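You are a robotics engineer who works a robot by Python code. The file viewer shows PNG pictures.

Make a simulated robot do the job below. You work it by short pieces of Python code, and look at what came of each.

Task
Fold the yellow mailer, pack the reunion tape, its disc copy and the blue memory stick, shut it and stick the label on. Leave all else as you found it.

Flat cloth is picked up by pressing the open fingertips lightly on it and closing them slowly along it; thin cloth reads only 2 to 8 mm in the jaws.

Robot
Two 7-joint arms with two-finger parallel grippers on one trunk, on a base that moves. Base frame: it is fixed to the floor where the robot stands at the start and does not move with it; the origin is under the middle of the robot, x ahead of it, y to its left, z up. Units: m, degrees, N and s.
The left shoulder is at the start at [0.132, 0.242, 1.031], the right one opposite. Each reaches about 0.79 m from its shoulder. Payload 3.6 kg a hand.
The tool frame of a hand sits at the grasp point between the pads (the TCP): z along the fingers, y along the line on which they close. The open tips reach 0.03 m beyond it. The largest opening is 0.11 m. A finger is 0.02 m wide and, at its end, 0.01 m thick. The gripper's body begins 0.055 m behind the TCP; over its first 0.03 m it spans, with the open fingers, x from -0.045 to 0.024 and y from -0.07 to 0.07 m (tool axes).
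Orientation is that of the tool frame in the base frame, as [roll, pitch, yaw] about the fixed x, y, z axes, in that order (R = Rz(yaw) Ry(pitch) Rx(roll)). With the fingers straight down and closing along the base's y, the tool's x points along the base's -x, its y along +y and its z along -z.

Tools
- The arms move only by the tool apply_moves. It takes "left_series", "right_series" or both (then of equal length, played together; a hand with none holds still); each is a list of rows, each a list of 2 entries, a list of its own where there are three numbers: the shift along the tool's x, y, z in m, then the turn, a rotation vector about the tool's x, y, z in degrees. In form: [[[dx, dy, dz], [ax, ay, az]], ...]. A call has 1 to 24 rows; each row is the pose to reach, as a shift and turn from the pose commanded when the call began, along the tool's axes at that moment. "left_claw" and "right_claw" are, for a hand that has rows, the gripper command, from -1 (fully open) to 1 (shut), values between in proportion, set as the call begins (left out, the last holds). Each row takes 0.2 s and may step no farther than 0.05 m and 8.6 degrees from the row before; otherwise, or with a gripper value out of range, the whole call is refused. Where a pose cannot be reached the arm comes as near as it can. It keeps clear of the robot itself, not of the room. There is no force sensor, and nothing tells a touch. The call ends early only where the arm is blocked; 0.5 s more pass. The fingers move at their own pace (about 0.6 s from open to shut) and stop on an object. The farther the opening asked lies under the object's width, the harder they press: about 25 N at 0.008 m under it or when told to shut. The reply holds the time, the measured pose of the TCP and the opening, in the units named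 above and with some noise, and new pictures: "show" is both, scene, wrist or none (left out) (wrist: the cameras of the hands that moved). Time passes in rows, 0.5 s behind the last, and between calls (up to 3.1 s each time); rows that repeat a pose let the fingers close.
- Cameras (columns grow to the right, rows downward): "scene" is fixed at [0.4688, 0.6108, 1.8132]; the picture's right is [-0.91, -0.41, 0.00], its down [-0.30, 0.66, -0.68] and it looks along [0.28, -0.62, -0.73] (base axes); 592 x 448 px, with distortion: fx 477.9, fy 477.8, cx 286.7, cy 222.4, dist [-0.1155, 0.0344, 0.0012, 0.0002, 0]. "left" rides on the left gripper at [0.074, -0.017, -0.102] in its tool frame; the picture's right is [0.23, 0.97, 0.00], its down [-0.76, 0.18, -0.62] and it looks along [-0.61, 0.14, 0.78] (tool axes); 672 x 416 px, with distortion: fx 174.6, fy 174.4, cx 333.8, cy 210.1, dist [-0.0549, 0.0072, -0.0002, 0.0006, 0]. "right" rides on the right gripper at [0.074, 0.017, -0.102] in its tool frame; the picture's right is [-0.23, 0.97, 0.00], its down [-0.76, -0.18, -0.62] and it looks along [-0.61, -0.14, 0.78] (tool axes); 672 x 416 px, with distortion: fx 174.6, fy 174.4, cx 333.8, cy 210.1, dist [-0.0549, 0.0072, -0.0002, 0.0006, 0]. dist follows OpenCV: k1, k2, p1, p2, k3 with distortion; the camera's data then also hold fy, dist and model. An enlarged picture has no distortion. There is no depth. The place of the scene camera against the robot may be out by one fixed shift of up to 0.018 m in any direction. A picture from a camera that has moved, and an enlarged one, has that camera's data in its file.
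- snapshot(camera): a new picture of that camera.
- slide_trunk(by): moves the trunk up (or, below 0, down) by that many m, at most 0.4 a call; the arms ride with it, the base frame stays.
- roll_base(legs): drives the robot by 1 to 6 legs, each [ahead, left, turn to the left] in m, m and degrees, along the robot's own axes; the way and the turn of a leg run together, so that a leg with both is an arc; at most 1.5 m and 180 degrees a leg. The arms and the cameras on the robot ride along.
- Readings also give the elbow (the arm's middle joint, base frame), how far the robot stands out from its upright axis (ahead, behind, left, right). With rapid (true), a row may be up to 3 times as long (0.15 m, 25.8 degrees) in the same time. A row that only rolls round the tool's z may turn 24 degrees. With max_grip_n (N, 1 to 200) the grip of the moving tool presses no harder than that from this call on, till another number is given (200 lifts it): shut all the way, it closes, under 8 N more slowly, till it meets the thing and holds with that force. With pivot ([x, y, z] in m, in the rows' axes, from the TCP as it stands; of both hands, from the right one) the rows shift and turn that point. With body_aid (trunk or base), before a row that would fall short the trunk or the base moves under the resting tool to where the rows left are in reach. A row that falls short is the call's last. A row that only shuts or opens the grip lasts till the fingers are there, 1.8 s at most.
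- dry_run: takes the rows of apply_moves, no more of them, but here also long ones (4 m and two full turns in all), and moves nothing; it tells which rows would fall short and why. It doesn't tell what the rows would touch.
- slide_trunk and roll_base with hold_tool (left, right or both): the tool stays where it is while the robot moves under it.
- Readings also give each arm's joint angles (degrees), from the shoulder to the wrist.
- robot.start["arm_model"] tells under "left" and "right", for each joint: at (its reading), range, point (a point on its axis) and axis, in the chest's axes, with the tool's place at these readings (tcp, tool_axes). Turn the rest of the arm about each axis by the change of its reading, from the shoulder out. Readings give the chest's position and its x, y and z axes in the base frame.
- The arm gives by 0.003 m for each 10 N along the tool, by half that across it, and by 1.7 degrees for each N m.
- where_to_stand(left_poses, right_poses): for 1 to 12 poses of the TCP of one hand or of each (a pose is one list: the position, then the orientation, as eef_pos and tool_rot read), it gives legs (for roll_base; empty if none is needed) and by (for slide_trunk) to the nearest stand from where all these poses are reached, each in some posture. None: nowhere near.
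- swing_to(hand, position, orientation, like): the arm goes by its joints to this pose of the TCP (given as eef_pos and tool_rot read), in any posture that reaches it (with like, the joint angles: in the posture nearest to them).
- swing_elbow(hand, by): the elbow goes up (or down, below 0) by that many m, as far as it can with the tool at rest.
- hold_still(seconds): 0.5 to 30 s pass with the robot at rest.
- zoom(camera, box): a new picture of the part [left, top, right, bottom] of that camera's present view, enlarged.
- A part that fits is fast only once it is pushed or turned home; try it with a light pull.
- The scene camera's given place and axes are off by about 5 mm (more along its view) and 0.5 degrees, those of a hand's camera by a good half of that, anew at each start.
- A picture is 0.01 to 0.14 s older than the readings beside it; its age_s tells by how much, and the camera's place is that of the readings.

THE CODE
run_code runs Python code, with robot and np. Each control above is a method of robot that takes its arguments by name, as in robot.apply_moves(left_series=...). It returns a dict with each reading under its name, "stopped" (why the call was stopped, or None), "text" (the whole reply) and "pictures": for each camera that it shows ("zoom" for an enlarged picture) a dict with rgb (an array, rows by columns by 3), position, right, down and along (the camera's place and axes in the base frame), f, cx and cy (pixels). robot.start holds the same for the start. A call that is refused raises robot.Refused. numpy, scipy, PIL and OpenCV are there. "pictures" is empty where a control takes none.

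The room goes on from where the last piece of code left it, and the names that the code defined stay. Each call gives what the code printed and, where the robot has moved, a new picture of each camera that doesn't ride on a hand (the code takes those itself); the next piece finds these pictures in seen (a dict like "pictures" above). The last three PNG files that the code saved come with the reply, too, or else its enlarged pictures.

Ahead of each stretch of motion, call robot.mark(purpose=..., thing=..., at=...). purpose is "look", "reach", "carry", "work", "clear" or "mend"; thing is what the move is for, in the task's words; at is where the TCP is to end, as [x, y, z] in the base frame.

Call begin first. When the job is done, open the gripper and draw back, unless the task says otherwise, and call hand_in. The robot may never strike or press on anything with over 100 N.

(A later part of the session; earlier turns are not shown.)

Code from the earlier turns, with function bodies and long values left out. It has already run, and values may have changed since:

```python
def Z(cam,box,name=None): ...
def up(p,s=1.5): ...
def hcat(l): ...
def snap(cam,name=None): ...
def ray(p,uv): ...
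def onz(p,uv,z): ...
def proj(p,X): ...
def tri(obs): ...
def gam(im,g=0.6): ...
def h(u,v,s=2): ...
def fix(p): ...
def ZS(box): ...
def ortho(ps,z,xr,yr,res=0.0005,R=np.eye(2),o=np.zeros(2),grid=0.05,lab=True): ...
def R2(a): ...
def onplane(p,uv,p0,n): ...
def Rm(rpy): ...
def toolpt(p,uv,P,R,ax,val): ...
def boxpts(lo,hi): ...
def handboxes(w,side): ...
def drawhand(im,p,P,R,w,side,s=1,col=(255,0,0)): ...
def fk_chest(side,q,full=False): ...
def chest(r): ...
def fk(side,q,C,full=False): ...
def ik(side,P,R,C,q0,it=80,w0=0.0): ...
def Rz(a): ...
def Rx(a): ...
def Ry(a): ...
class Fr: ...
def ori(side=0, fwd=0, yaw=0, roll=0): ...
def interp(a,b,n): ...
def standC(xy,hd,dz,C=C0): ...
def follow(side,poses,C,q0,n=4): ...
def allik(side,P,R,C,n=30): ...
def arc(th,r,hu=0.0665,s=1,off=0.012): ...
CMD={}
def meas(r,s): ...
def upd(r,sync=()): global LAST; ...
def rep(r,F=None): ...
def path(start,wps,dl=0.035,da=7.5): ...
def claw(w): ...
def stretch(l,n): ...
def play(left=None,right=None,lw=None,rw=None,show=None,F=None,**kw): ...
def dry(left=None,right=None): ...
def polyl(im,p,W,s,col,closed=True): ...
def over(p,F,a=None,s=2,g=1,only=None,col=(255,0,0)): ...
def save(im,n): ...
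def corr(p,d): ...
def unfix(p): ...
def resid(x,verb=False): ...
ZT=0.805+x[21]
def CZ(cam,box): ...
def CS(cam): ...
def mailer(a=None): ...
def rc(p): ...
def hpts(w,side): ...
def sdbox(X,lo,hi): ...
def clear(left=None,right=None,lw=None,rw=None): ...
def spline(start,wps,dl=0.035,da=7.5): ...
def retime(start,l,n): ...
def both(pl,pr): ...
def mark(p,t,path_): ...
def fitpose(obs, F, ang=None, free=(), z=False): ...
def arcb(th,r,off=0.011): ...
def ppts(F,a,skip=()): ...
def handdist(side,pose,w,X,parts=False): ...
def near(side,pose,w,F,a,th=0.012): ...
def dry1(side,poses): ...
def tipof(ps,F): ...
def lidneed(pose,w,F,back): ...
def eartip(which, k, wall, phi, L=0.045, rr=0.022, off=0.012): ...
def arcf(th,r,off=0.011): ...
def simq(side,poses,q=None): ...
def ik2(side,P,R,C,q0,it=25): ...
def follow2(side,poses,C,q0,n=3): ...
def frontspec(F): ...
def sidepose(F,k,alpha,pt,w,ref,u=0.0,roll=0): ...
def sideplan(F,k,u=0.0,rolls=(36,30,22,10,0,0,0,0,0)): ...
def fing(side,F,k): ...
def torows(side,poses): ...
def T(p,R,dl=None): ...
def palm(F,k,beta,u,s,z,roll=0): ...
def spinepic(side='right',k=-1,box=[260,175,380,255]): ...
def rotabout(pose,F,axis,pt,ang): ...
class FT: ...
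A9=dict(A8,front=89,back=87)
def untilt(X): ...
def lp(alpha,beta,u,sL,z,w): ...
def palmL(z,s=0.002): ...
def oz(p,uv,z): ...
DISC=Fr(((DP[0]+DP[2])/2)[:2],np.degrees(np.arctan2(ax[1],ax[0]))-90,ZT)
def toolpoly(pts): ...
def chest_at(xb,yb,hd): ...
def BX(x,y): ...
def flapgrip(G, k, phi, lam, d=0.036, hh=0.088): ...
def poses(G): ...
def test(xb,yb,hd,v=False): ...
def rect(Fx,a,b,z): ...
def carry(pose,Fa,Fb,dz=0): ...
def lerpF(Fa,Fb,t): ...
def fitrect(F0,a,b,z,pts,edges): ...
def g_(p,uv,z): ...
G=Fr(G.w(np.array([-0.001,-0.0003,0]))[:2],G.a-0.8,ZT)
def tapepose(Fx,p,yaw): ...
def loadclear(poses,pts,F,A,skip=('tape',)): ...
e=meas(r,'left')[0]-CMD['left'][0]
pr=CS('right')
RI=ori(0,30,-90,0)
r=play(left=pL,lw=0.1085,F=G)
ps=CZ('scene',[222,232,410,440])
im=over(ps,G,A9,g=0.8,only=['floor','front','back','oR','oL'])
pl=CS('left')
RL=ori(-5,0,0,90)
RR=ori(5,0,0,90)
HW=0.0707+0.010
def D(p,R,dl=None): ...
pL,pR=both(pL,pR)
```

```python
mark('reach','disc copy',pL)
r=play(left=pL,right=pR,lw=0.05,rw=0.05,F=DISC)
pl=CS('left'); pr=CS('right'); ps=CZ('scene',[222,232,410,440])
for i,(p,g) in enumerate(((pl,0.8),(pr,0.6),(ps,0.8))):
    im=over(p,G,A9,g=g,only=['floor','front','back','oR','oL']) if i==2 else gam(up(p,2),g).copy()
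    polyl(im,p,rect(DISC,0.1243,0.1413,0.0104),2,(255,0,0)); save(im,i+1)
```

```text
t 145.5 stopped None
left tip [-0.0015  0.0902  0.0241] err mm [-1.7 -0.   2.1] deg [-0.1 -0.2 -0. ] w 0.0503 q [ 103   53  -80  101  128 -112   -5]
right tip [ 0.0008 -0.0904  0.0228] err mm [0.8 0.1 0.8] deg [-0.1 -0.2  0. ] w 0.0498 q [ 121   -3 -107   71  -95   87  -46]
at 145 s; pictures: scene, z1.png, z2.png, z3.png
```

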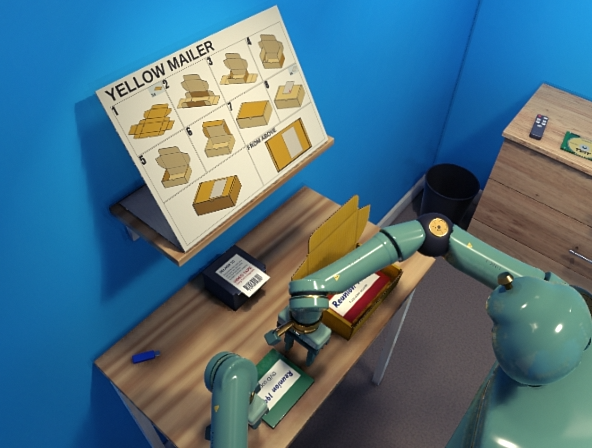

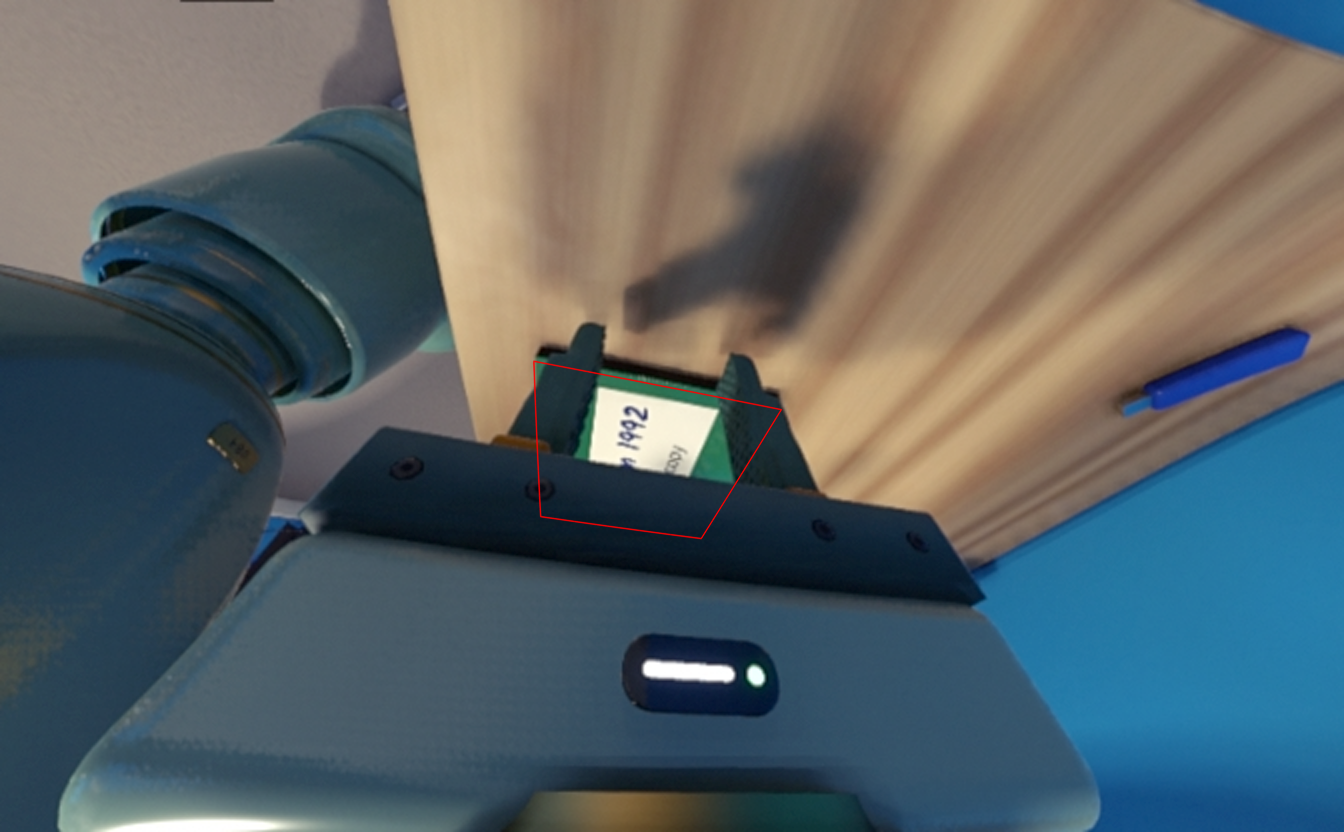

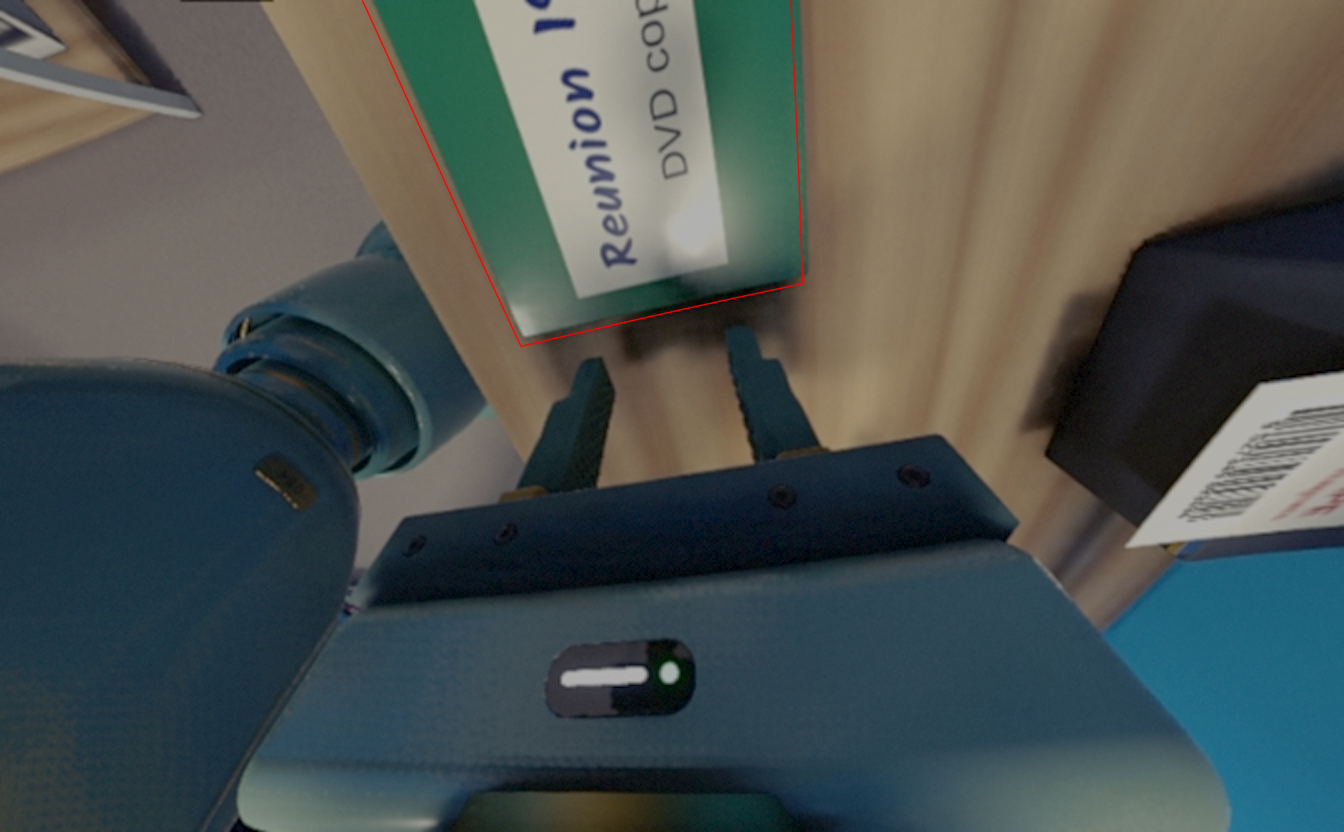

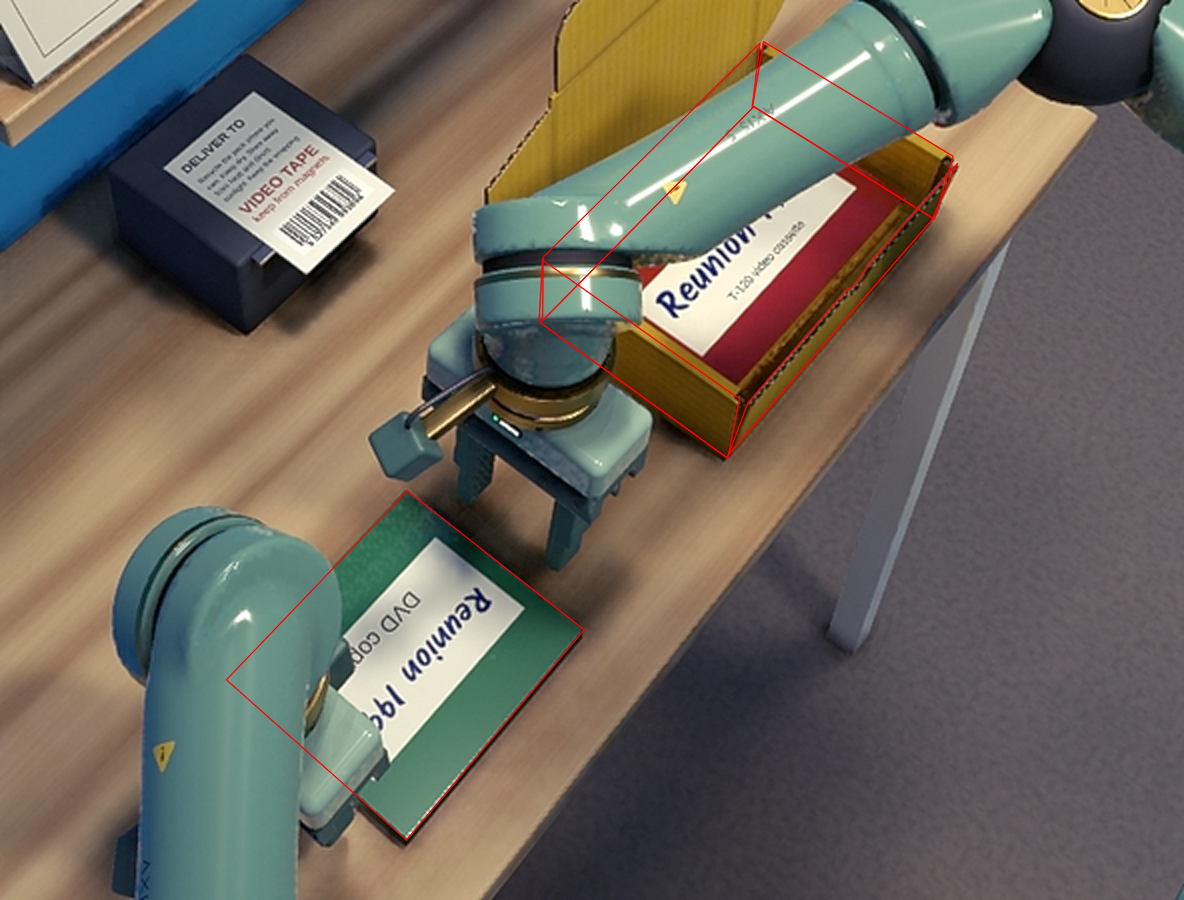

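```python
c=0.0015
pL=spline(CMD['left'],[D((0.001,c+HW+0.007,0.0035),RL,0.008),D((0.001,c+HW+0.002,0.0016),RL,0.004),D((0.001,c+HW-0.003,0.0018),RL,0.003)])
pR=spline(CMD['right'],[D((0.0,c-HW-0.007,0.004),RR,0.008),D((0.0,c-HW-0.002,0.0025),RR,0.004),D((0.0,c-HW+0.003,0.0025),RR,0.003)])
pL,pR=both(pL,pR); print(len(pL))
r=play(left=pL,right=pR,F=DISC)
a_=CZ('right',[250,125,410,200]); b_=CZ('left',[255,140,405,215]); ps=CZ('scene',[222,330,330,440])
save(gam(up(a_,2),0.6),1); save(gam(up(b_,2),0.7),2); save(gam(up(ps,2),0.7),3)
```

```text
6
t 147.1 stopped None
left tip [-0.0004  0.0817  0.002 ] err mm [-0.8  2.6  0.2] deg [ 0.3 -0.3  0.1] w 0.0503 q [ 100   51  -81  101  124 -110   -5]
right tip [ 0.0025 -0.0789  0.0025] err mm [ 1.7 -3.1 -0. ] deg [-0.3 -0.   0. ] w 0.0498 q [ 119   -5 -108   68  -96   86  -46]
at 147 s; pictures: scene, z1.png, z2.png, z3.png
```

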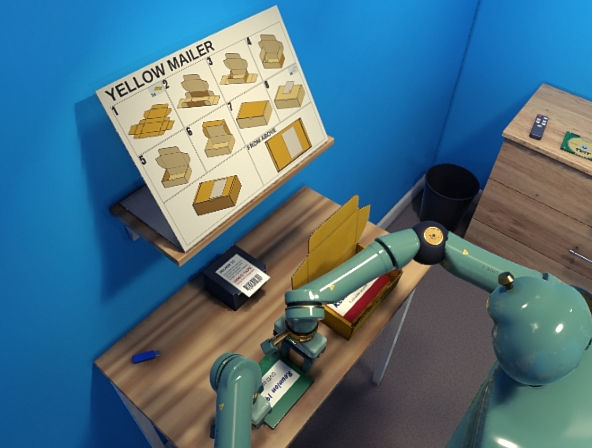

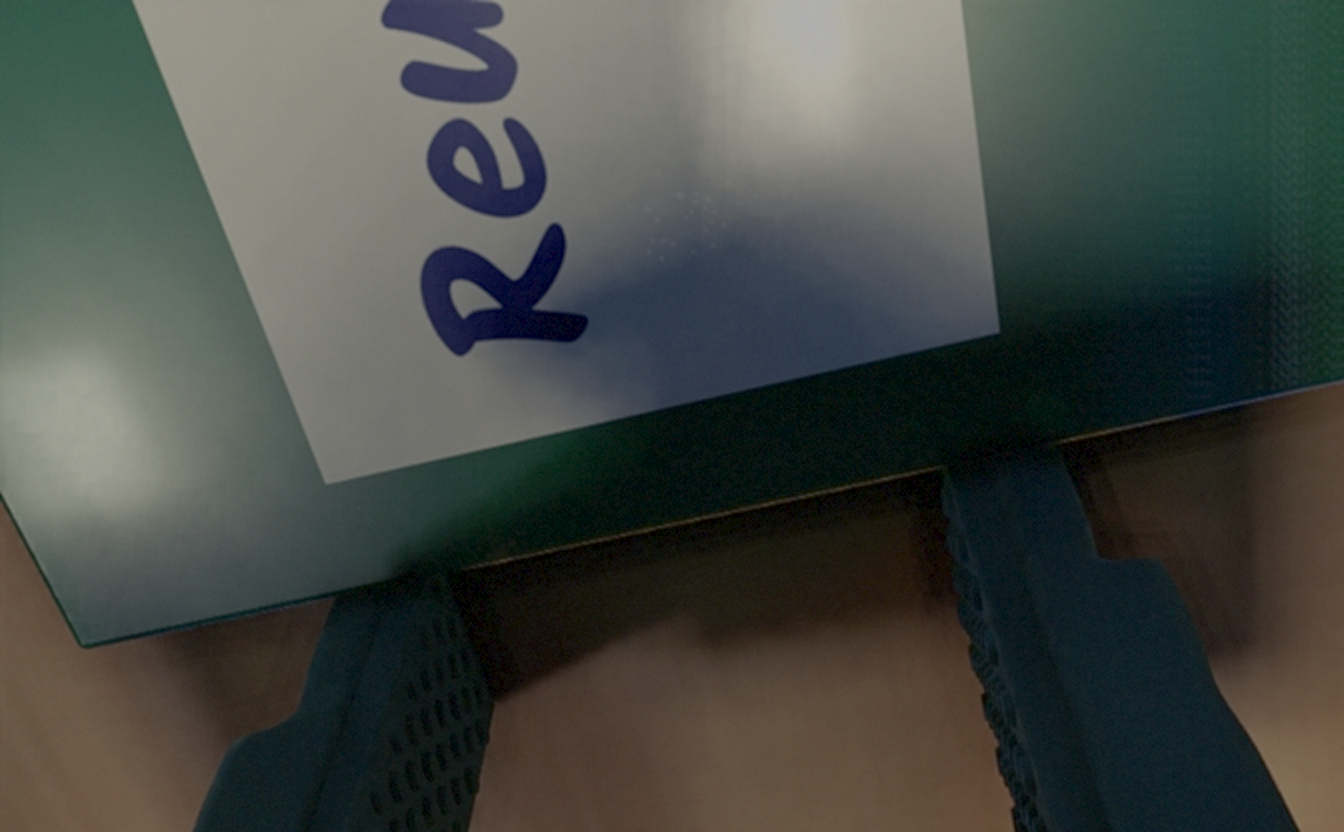

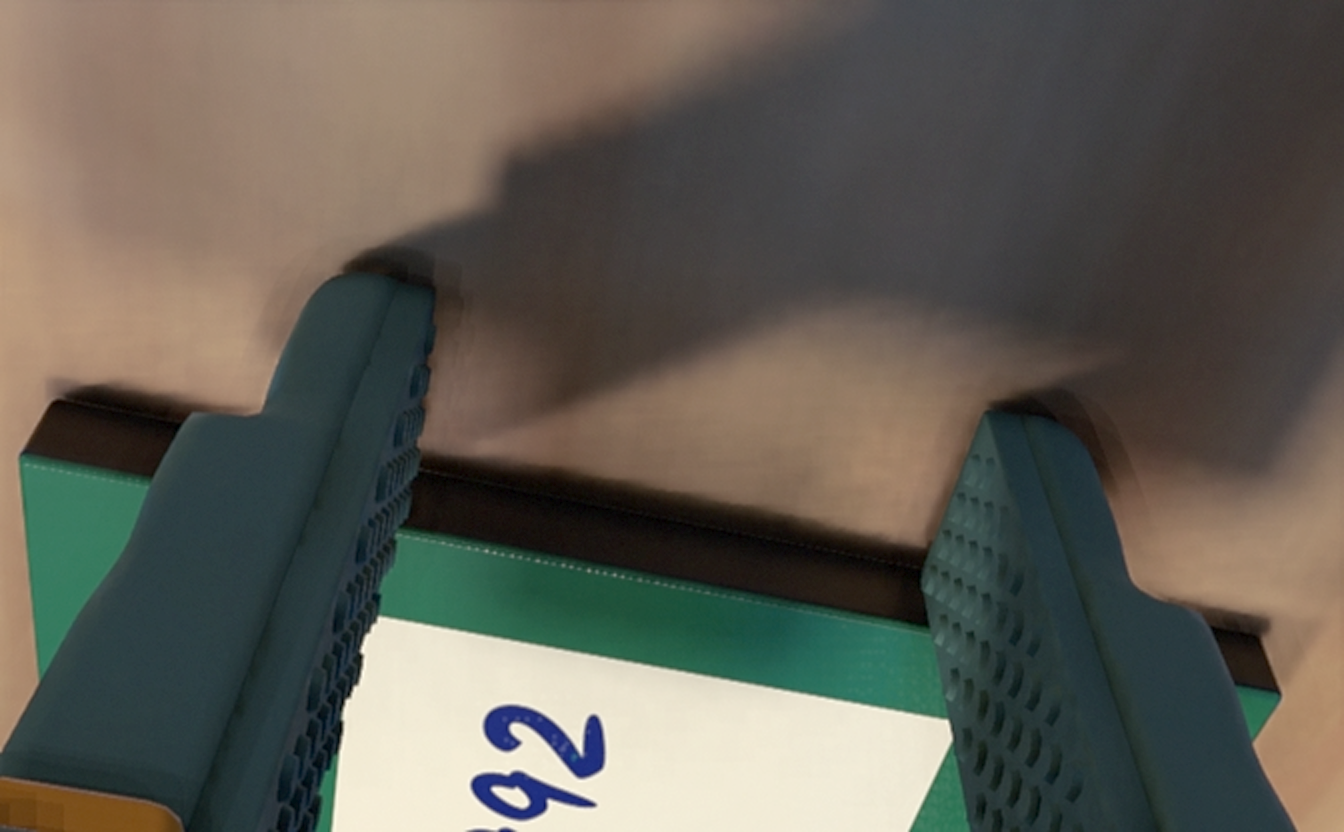

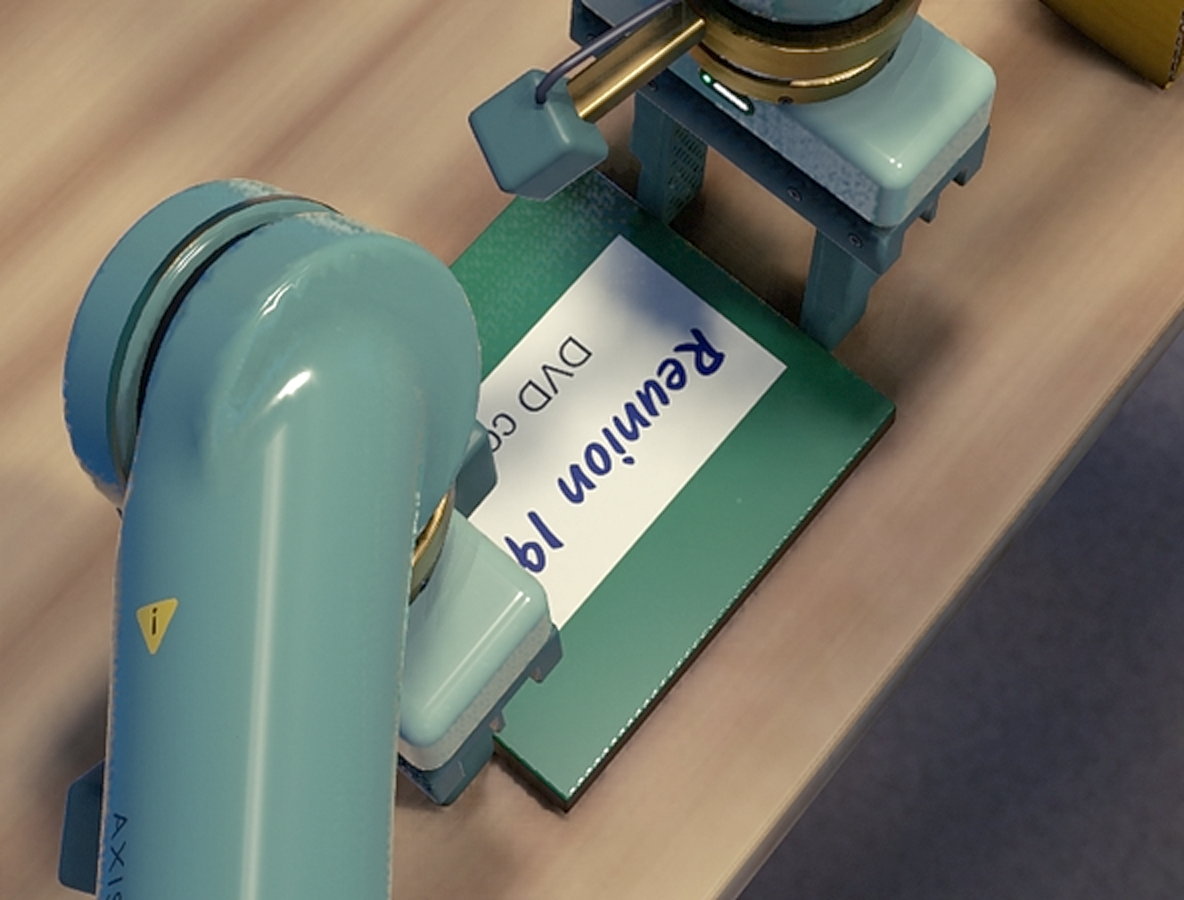

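```python
SQ=0.0042
HL=D((0.001,c+HW-SQ,0.002),RL); HR=D((0.0,c-HW+SQ,0.0025),RR); DH=Fr(DISC.w(np.array([0.001,c,0]))[:2],DISC.a,ZT)
def discposes(Fx,p,yaw=0):
    W_=Fr(Fx.w(np.array([p[0],p[1],0]))[:2],Fx.a+yaw,ZT); return carry(HL,DH,W_,p[2]),carry(HR,DH,W_,p[2])
seq=[discposes(DH,p) for p in ((0,0,0),(0,0,0.004),(0,0,0.012),(0,-0.002,0.022))]
mark('carry','disc copy',[discposes(G,(0.002,0,0.030))[0]])
r=play(left=[s[0] for s in seq],right=[s[1] for s in seq],F=DISC)
b_=CZ('left',[255,140,405,215]); ps=CZ('scene',[290,250,410,345]); ps2=CZ('scene',[222,330,330,440])
save(gam(up(b_,2),0.7),1); save(over(ps,G,A9,g=0.7,only=['floor','front','back','oR','oL']),2); save(gam(up(ps2,2),0.7),3)
```

```text
t 148.3 stopped None
left tip [-0.0001  0.0796  0.0228] err mm [-0.3  3.5 -1.1] deg [ 0.5 -0.4 -0.4] w 0.0503 q [ 103   51  -81  101  127 -113   -3]
right tip [ 0.0028 -0.0802  0.0234] err mm [ 2.  -3.5 -1. ] deg [-0.6  0.1  0.4] w 0.0498 q [ 121   -5 -107   68  -95   88  -47]
at 148 s; pictures: scene, z1.png, z2.png, z3.png
```

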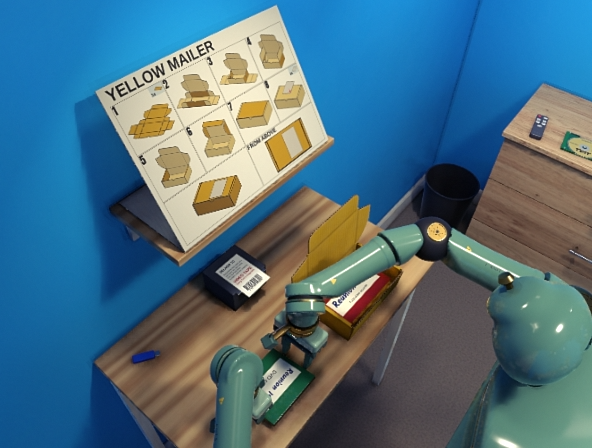

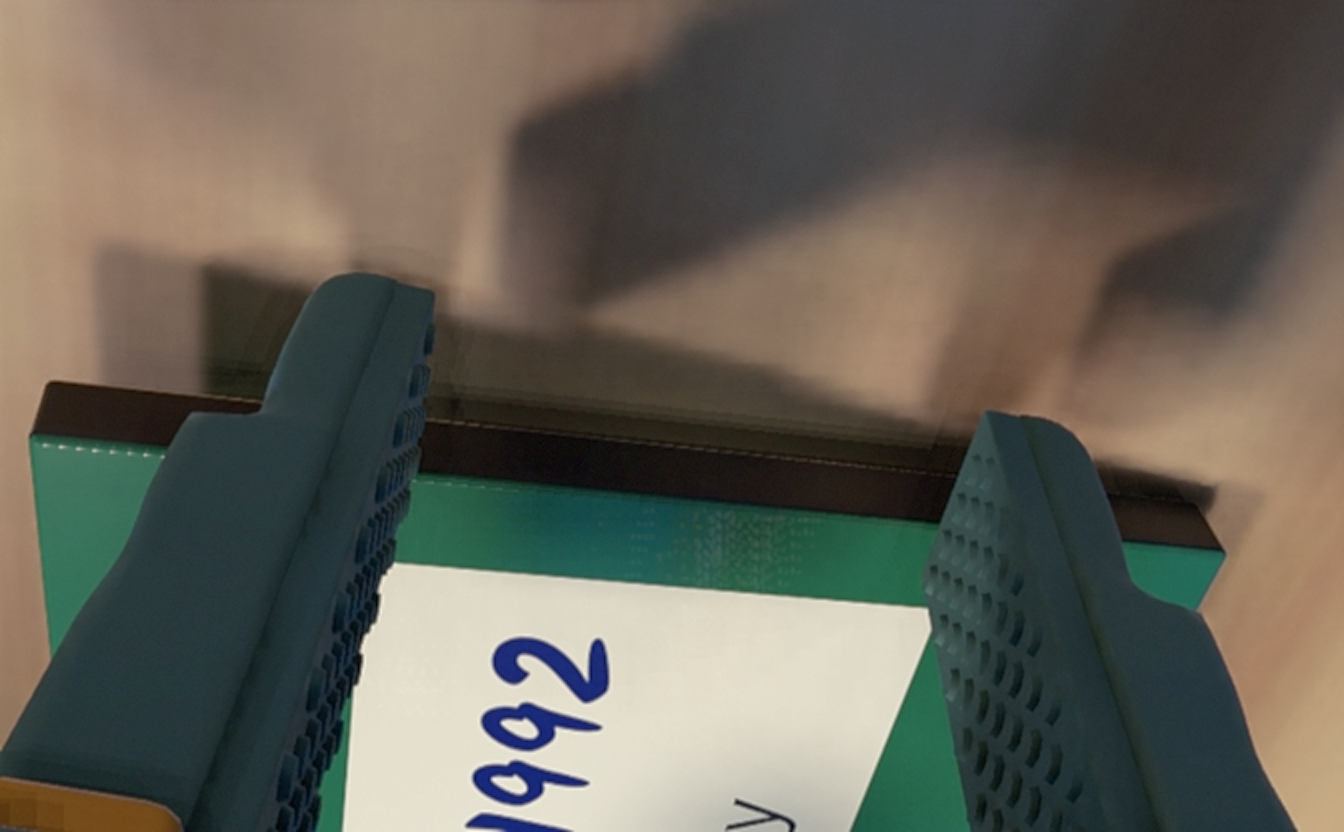

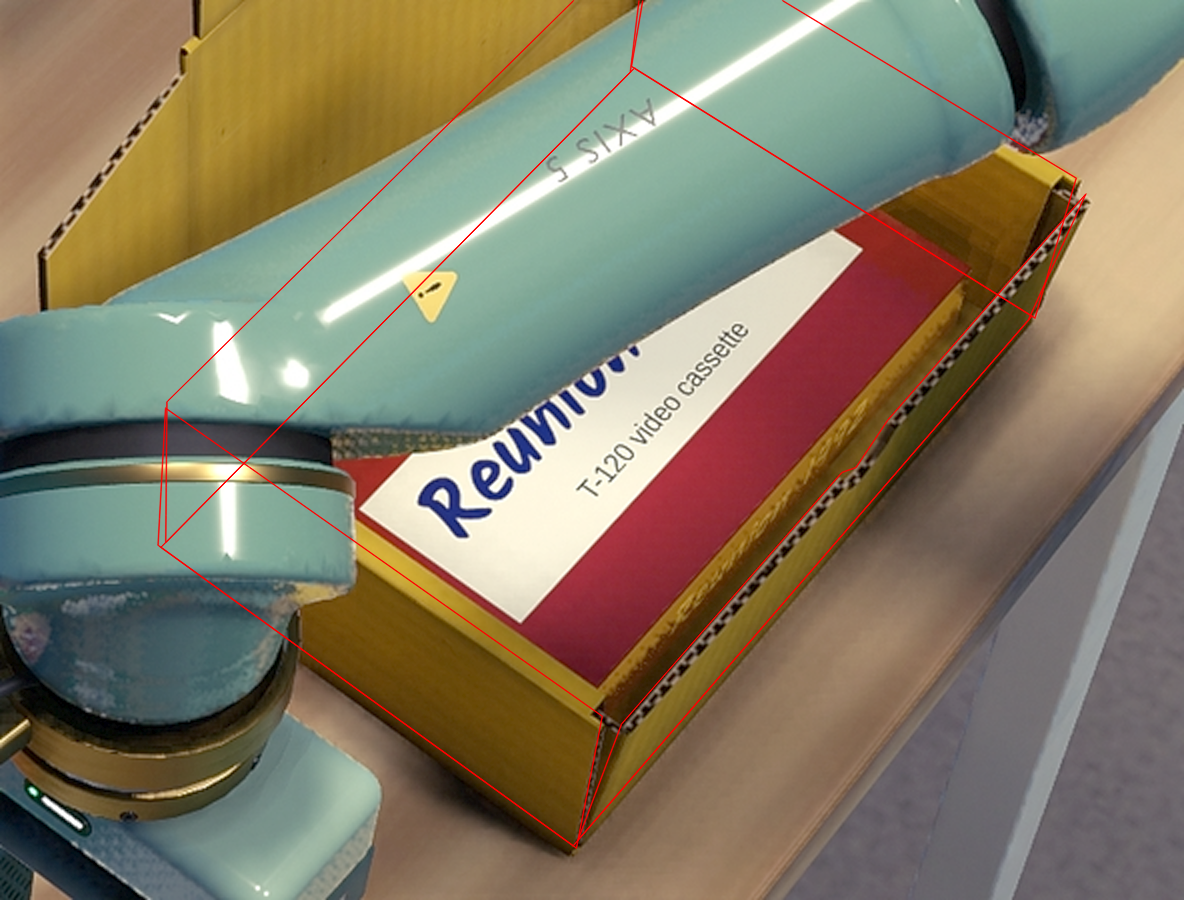

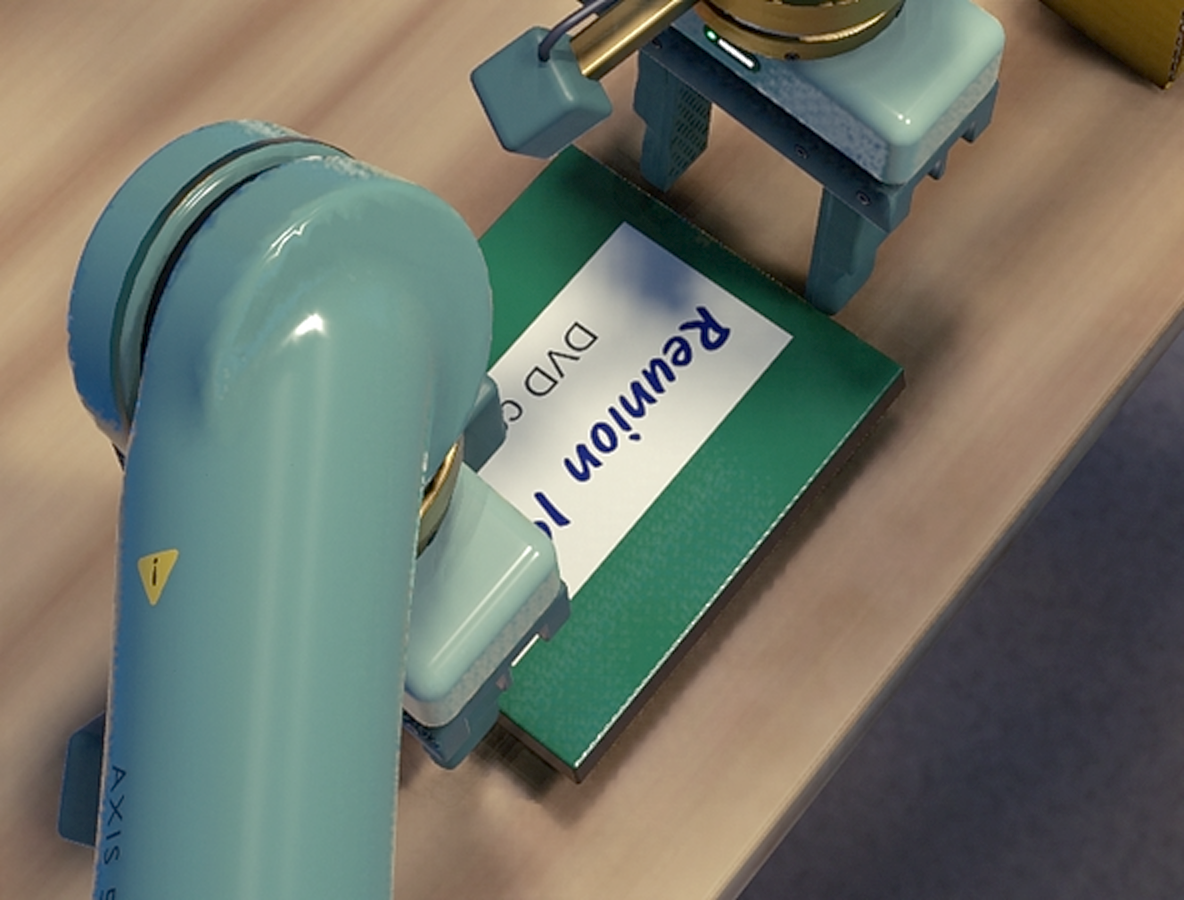

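```python
a_=CZ('right',[250,125,410,200]); save(gam(up(a_,2),0.5),1)
a2=CZ('right',[275,160,325,195]); a3=CZ('right',[345,145,395,180]); save(np.hstack([gam(up(a2,1),0.45),gam(up(a3,1),0.45)]),2)
s1=CZ('scene',[275,345,315,375]); save(gam(up(s1,2),0.6),3)
```

```text
at 148 s; pictures: z1.png, z2.png, z3.png
```

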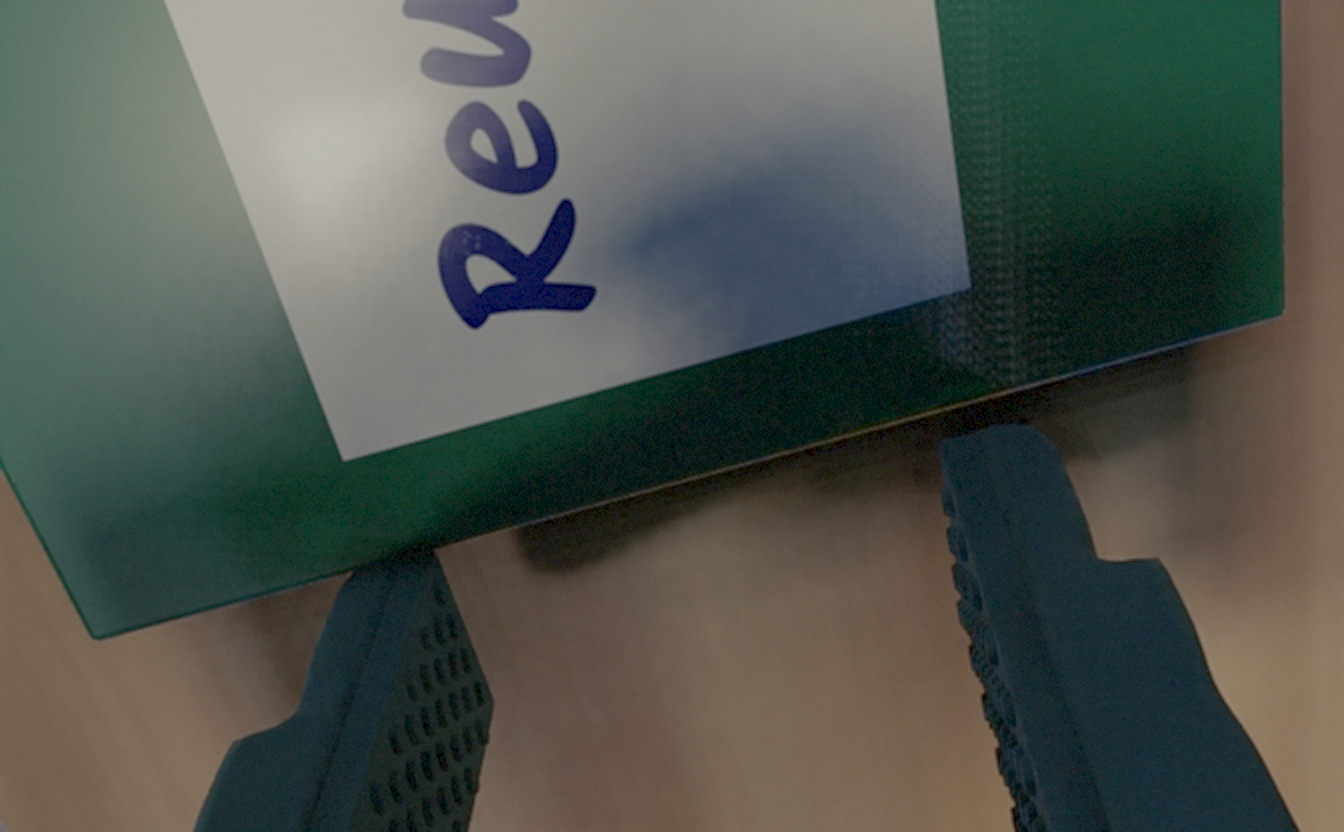

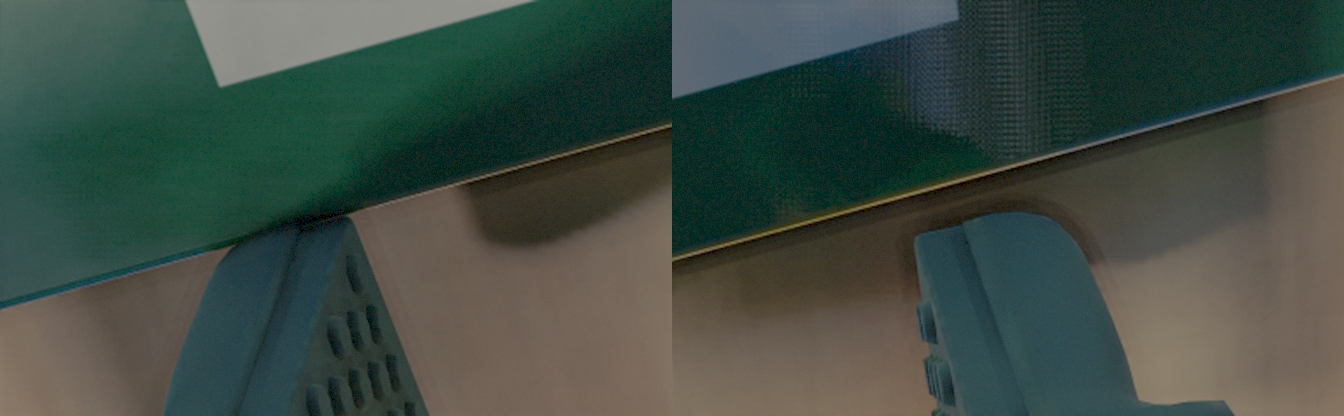

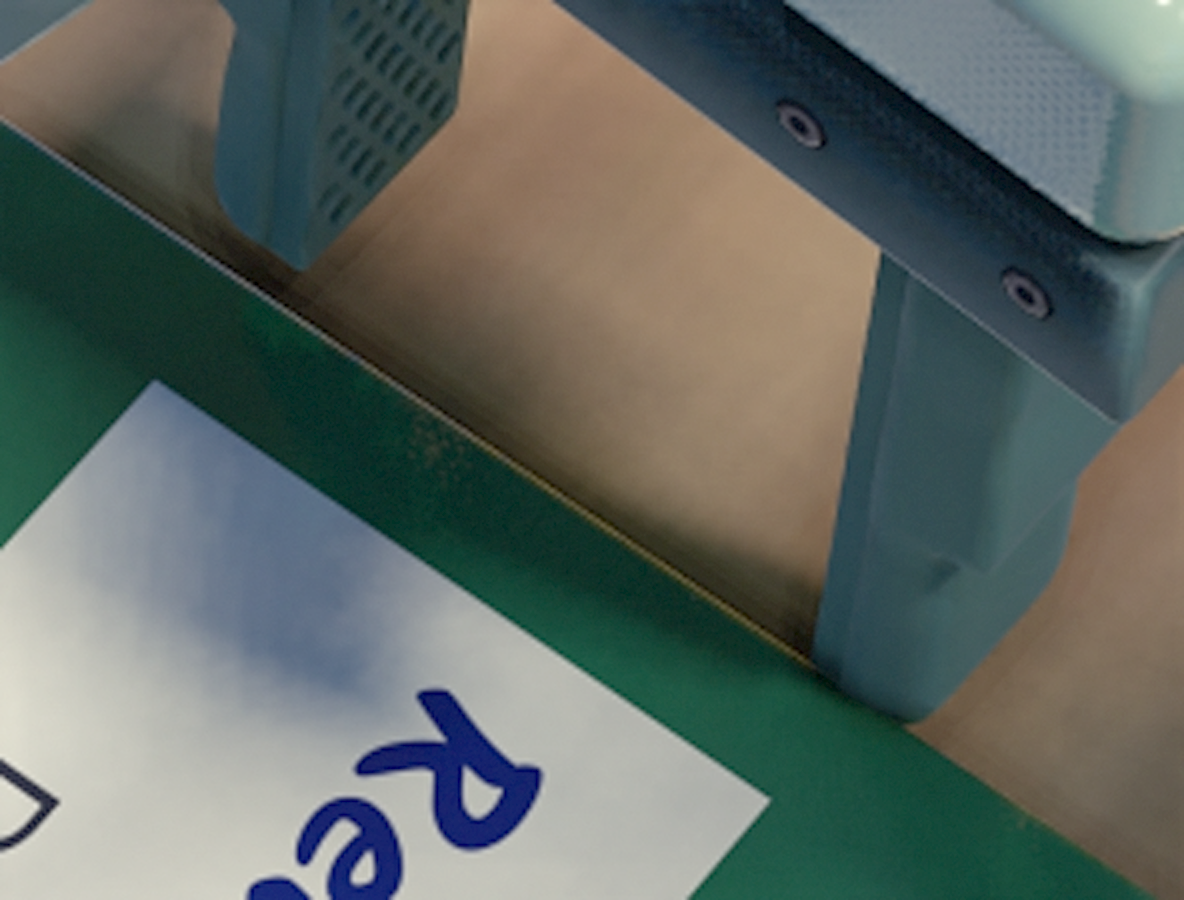

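```python
def yawat(ps,ang,pt):
    c_=DISC.w(np.array(pt)); Q=Rz(ang); return (c_+Q@(ps[0]-c_),Q@ps[1])
sl=[];sr=[]
for z,ya,op in ((0.018,1.2,0),(0.012,2.2,0),(0.007,2.2,0),(0.005,1.5,0.005),(0.003,0,0.010)):
    a,b=discposes(DH,(0,-0.002,z)); a=yawat(a,ya,(-0.028,0.07,0)); b=yawat(b,-ya,(-0.028,-0.07,0))
    sl.append((a[0]+DISC.R[:,1]*op,a[1])); sr.append((b[0]-DISC.R[:,1]*op,b[1]))
mark('mend','disc copy (slipped at the rear fingertips)',sl)
r=play(left=sl,right=sr,F=DISC)
ps2=CZ('scene',[222,330,330,440]); im=gam(up(ps2,2),0.7).copy(); polyl(im,ps2,rect(DISC,0.1243,0.1413,0.0104),2,(255,0,0)); save(im,3)
b_=CZ('left',[255,140,405,215]); im=gam(up(b_,2),0.7).copy(); polyl(im,b_,rect(DISC,0.1243,0.1413,0.0104),2,(255,0,0)); save(im,1)
a_=CZ('right',[240,115,420,200]); im=gam(up(a_,2),0.5).copy(); polyl(im,a_,rect(DISC,0.1243,0.1413,0.0104),2,(255,0,0)); save(im,2)
```

```text
t 149.9 stopped None
left tip [-0.0007  0.0848  0.0107] err mm [-1.8 -0.5  5.7] deg [-0.5  0.2  0. ] w 0.0503 q [ 101   52  -80  101  126 -110   -6]
right tip [ 0.0017 -0.0876  0.0053] err mm [ 1.5 -1.1 -0.2] deg [ 0.2 -0.1  0. ] w 0.0498 q [ 119   -4 -108   70  -96   86  -45]
at 150 s; pictures: scene, z3.png, z1.png, z2.png
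```

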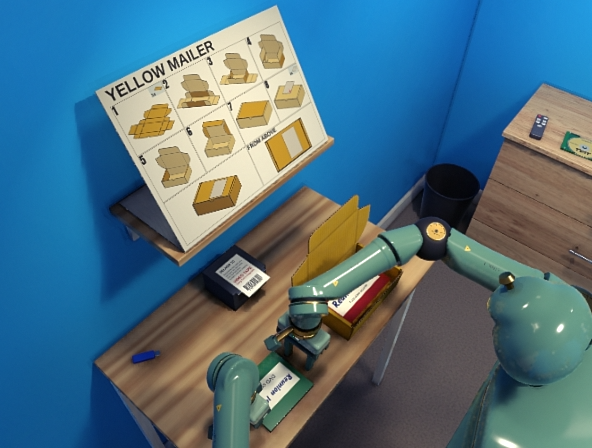

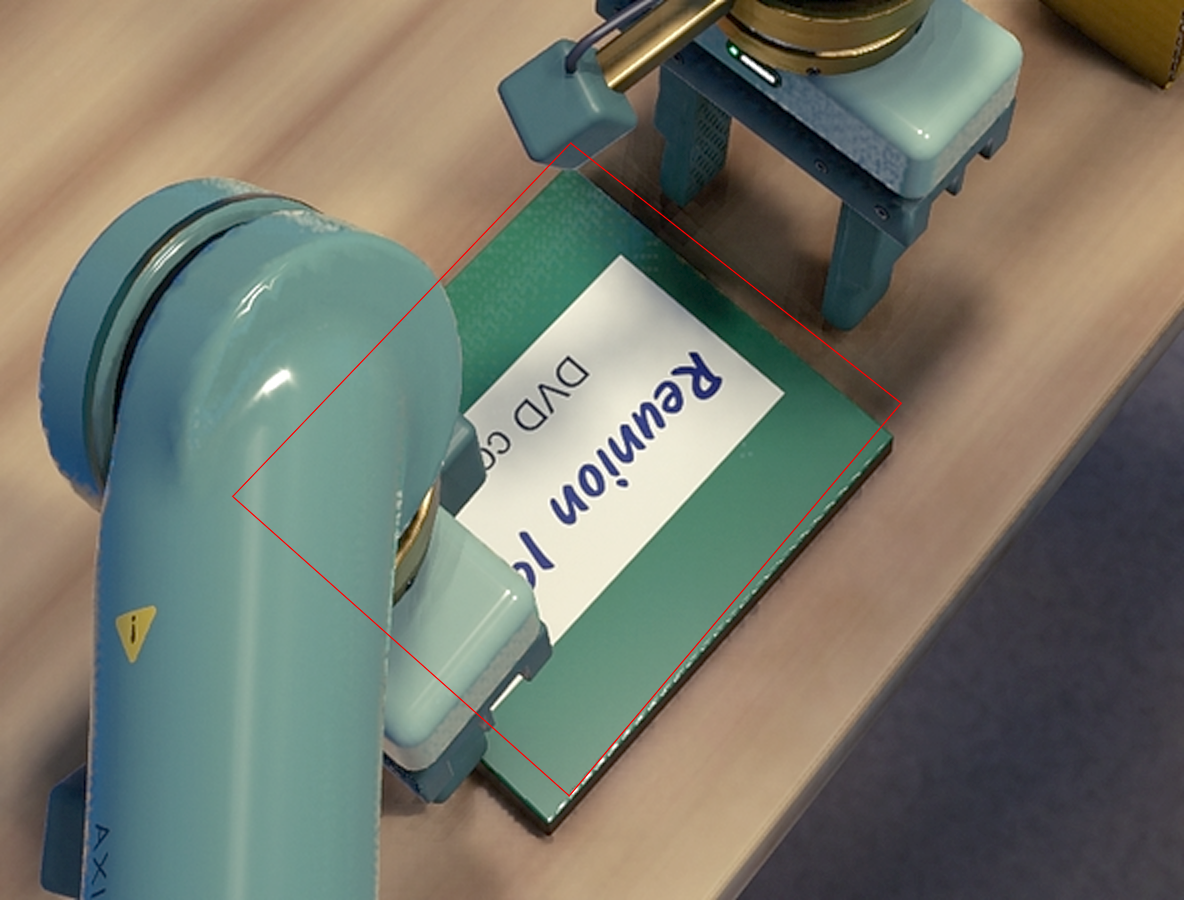

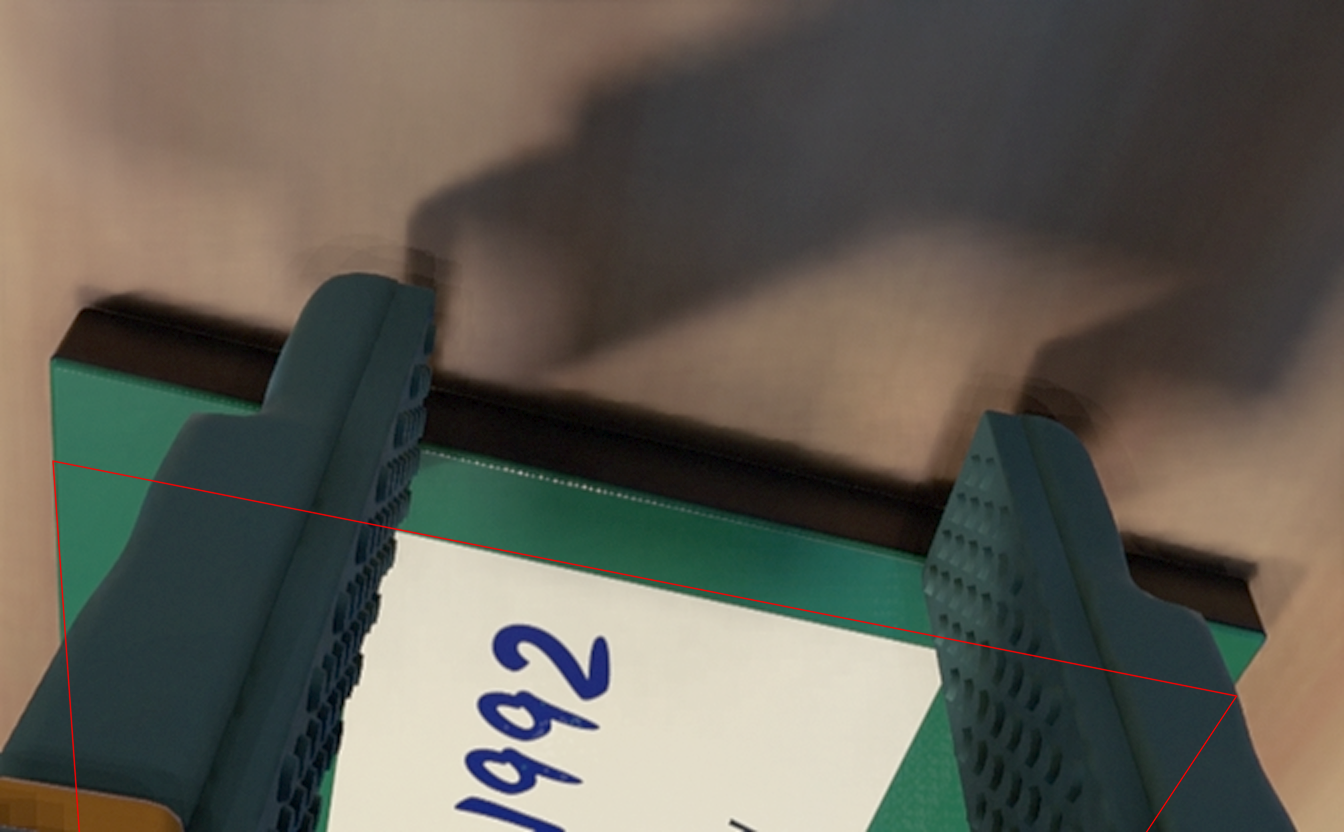

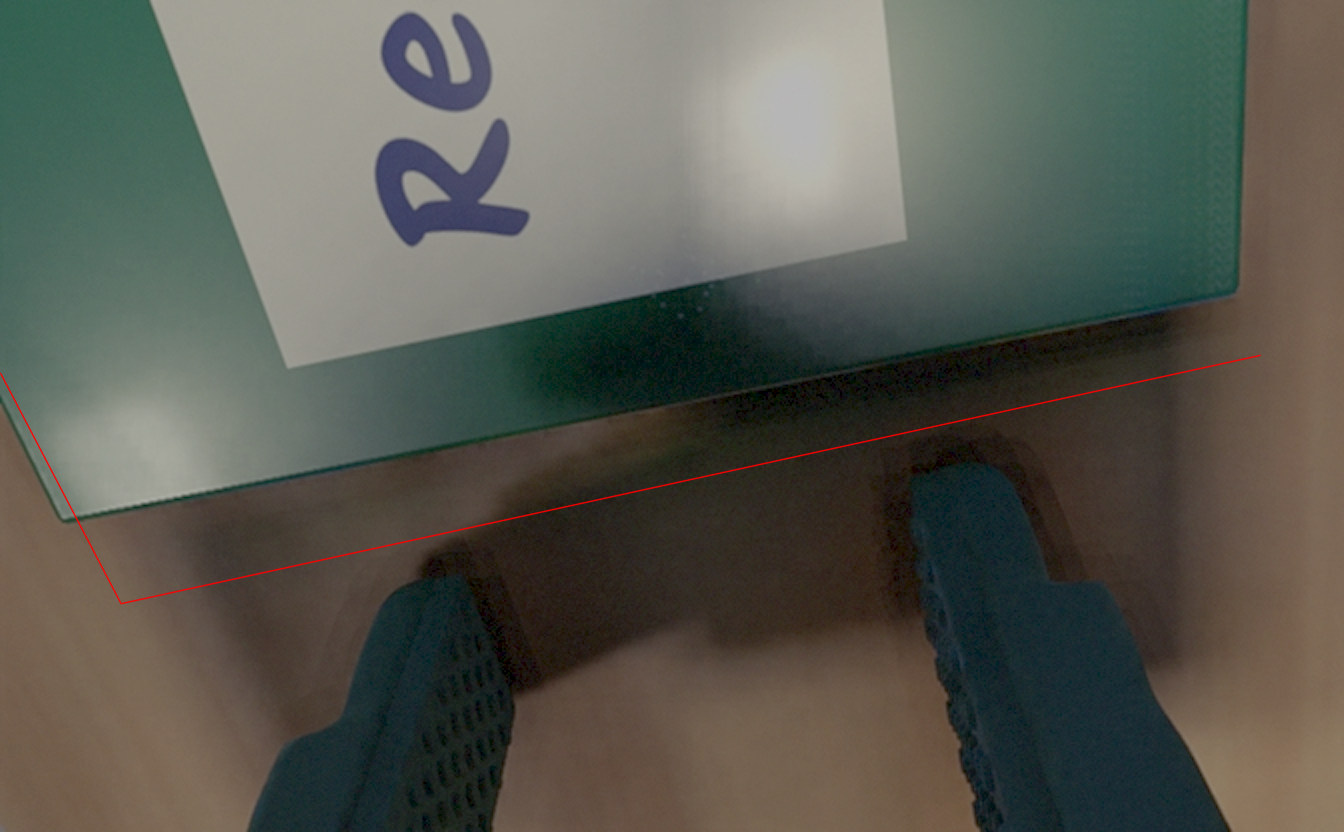

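```python
DISC0=DISC
DISC=fitrect(DISC0,0.1243,0.1413,0.0104,[(ps2,(892,437),(-1,-1)),(ps2,(549,822),(-1,1))],[(ps2,(565,170),0,1),(ps2,(448,288),0,1),(ps2,(700,272),1,-1)])
print(DISC0.b(DISC.o))
RL=ori(-4,0,0,90); RR=ori(4,0,0,90)
pL=spline(CMD['left'],[(CMD['left'][0]+[0,0,0.010],CMD['left'][1],0.006),D((0.001,HW+0.008,0.012),RL,0.008),D((0.001,HW+0.008,0.002),RL,0.006)])
pR=spline(CMD['right'],[D((-0.001,-HW-0.008,0.006),RR),D((-0.001,-HW-0.007,0.002),RR)])
pL,pR=both(pL,pR)
r=play(left=pL[:2],right=pR[:2],F=DISC)
pL=pL[2:];pR=pR[2:]
for s_,zl,zr in ((0.002,0.0006,0.001),(-0.003,0.0008,0.0012),(-0.0068,0.0008,0.0012)):
    pL.append(D((0.001,HW+s_,zl),RL)); pR.append(D((-0.001,-HW-s_,zr),RR))
r=play(left=pL,right=pR,lw=0.008,rw=0.008,F=DISC)
b_=CZ('left',[275,140,395,215]); save(gam(up(b_,2),0.7),1)
a_=CZ('right',[275,140,395,200]); save(gam(up(a_,2),0.5),2)
ps2=CZ('scene',[222,330,330,440]); im=gam(up(ps2,2),0.7).copy(); polyl(im,ps2,rect(DISC,0.1243,0.1413,0.0104),2,(255,0,0)); save(im,3)
```

```text
[0.0984 0.574  0.    ] -16.92 [ 0.4  0.6  0.  -0.4  0.  -0.4 -0.2]
[-0.0027  0.007   0.    ]
t 150.8 stopped None
left tip [-0.      0.0793  0.0158] err mm [-1.4  0.4  0.8] deg [-0.2 -0.1  0.1] w 0.0503 q [ 102   52  -80  101  126 -111   -5]
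right tip [ 0.004  -0.0923  0.0035] err mm [ 0.6 -1.1 -0.6] deg [-0.1 -0.3 -0.2] w 0.0498 q [ 119   -4 -108   71  -96   86  -44]
t 152.3 stopped None
left tip [0.0006 0.0816 0.0026] err mm [1.6 6.9 1.8] deg [ 1.1 -0.5  0. ] w 0.0079 q [ 100   51  -81  101  124 -112   -6]
right tip [ 0.0004 -0.0808  0.0022] err mm [-0.5 -6.5  1. ] deg [-1.1  0.3 -0.6] w 0.0071 q [ 119   -8 -109   67  -96   88  -43]
at 152 s; pictures: scene, z1.png, z2.png, z3.png
```

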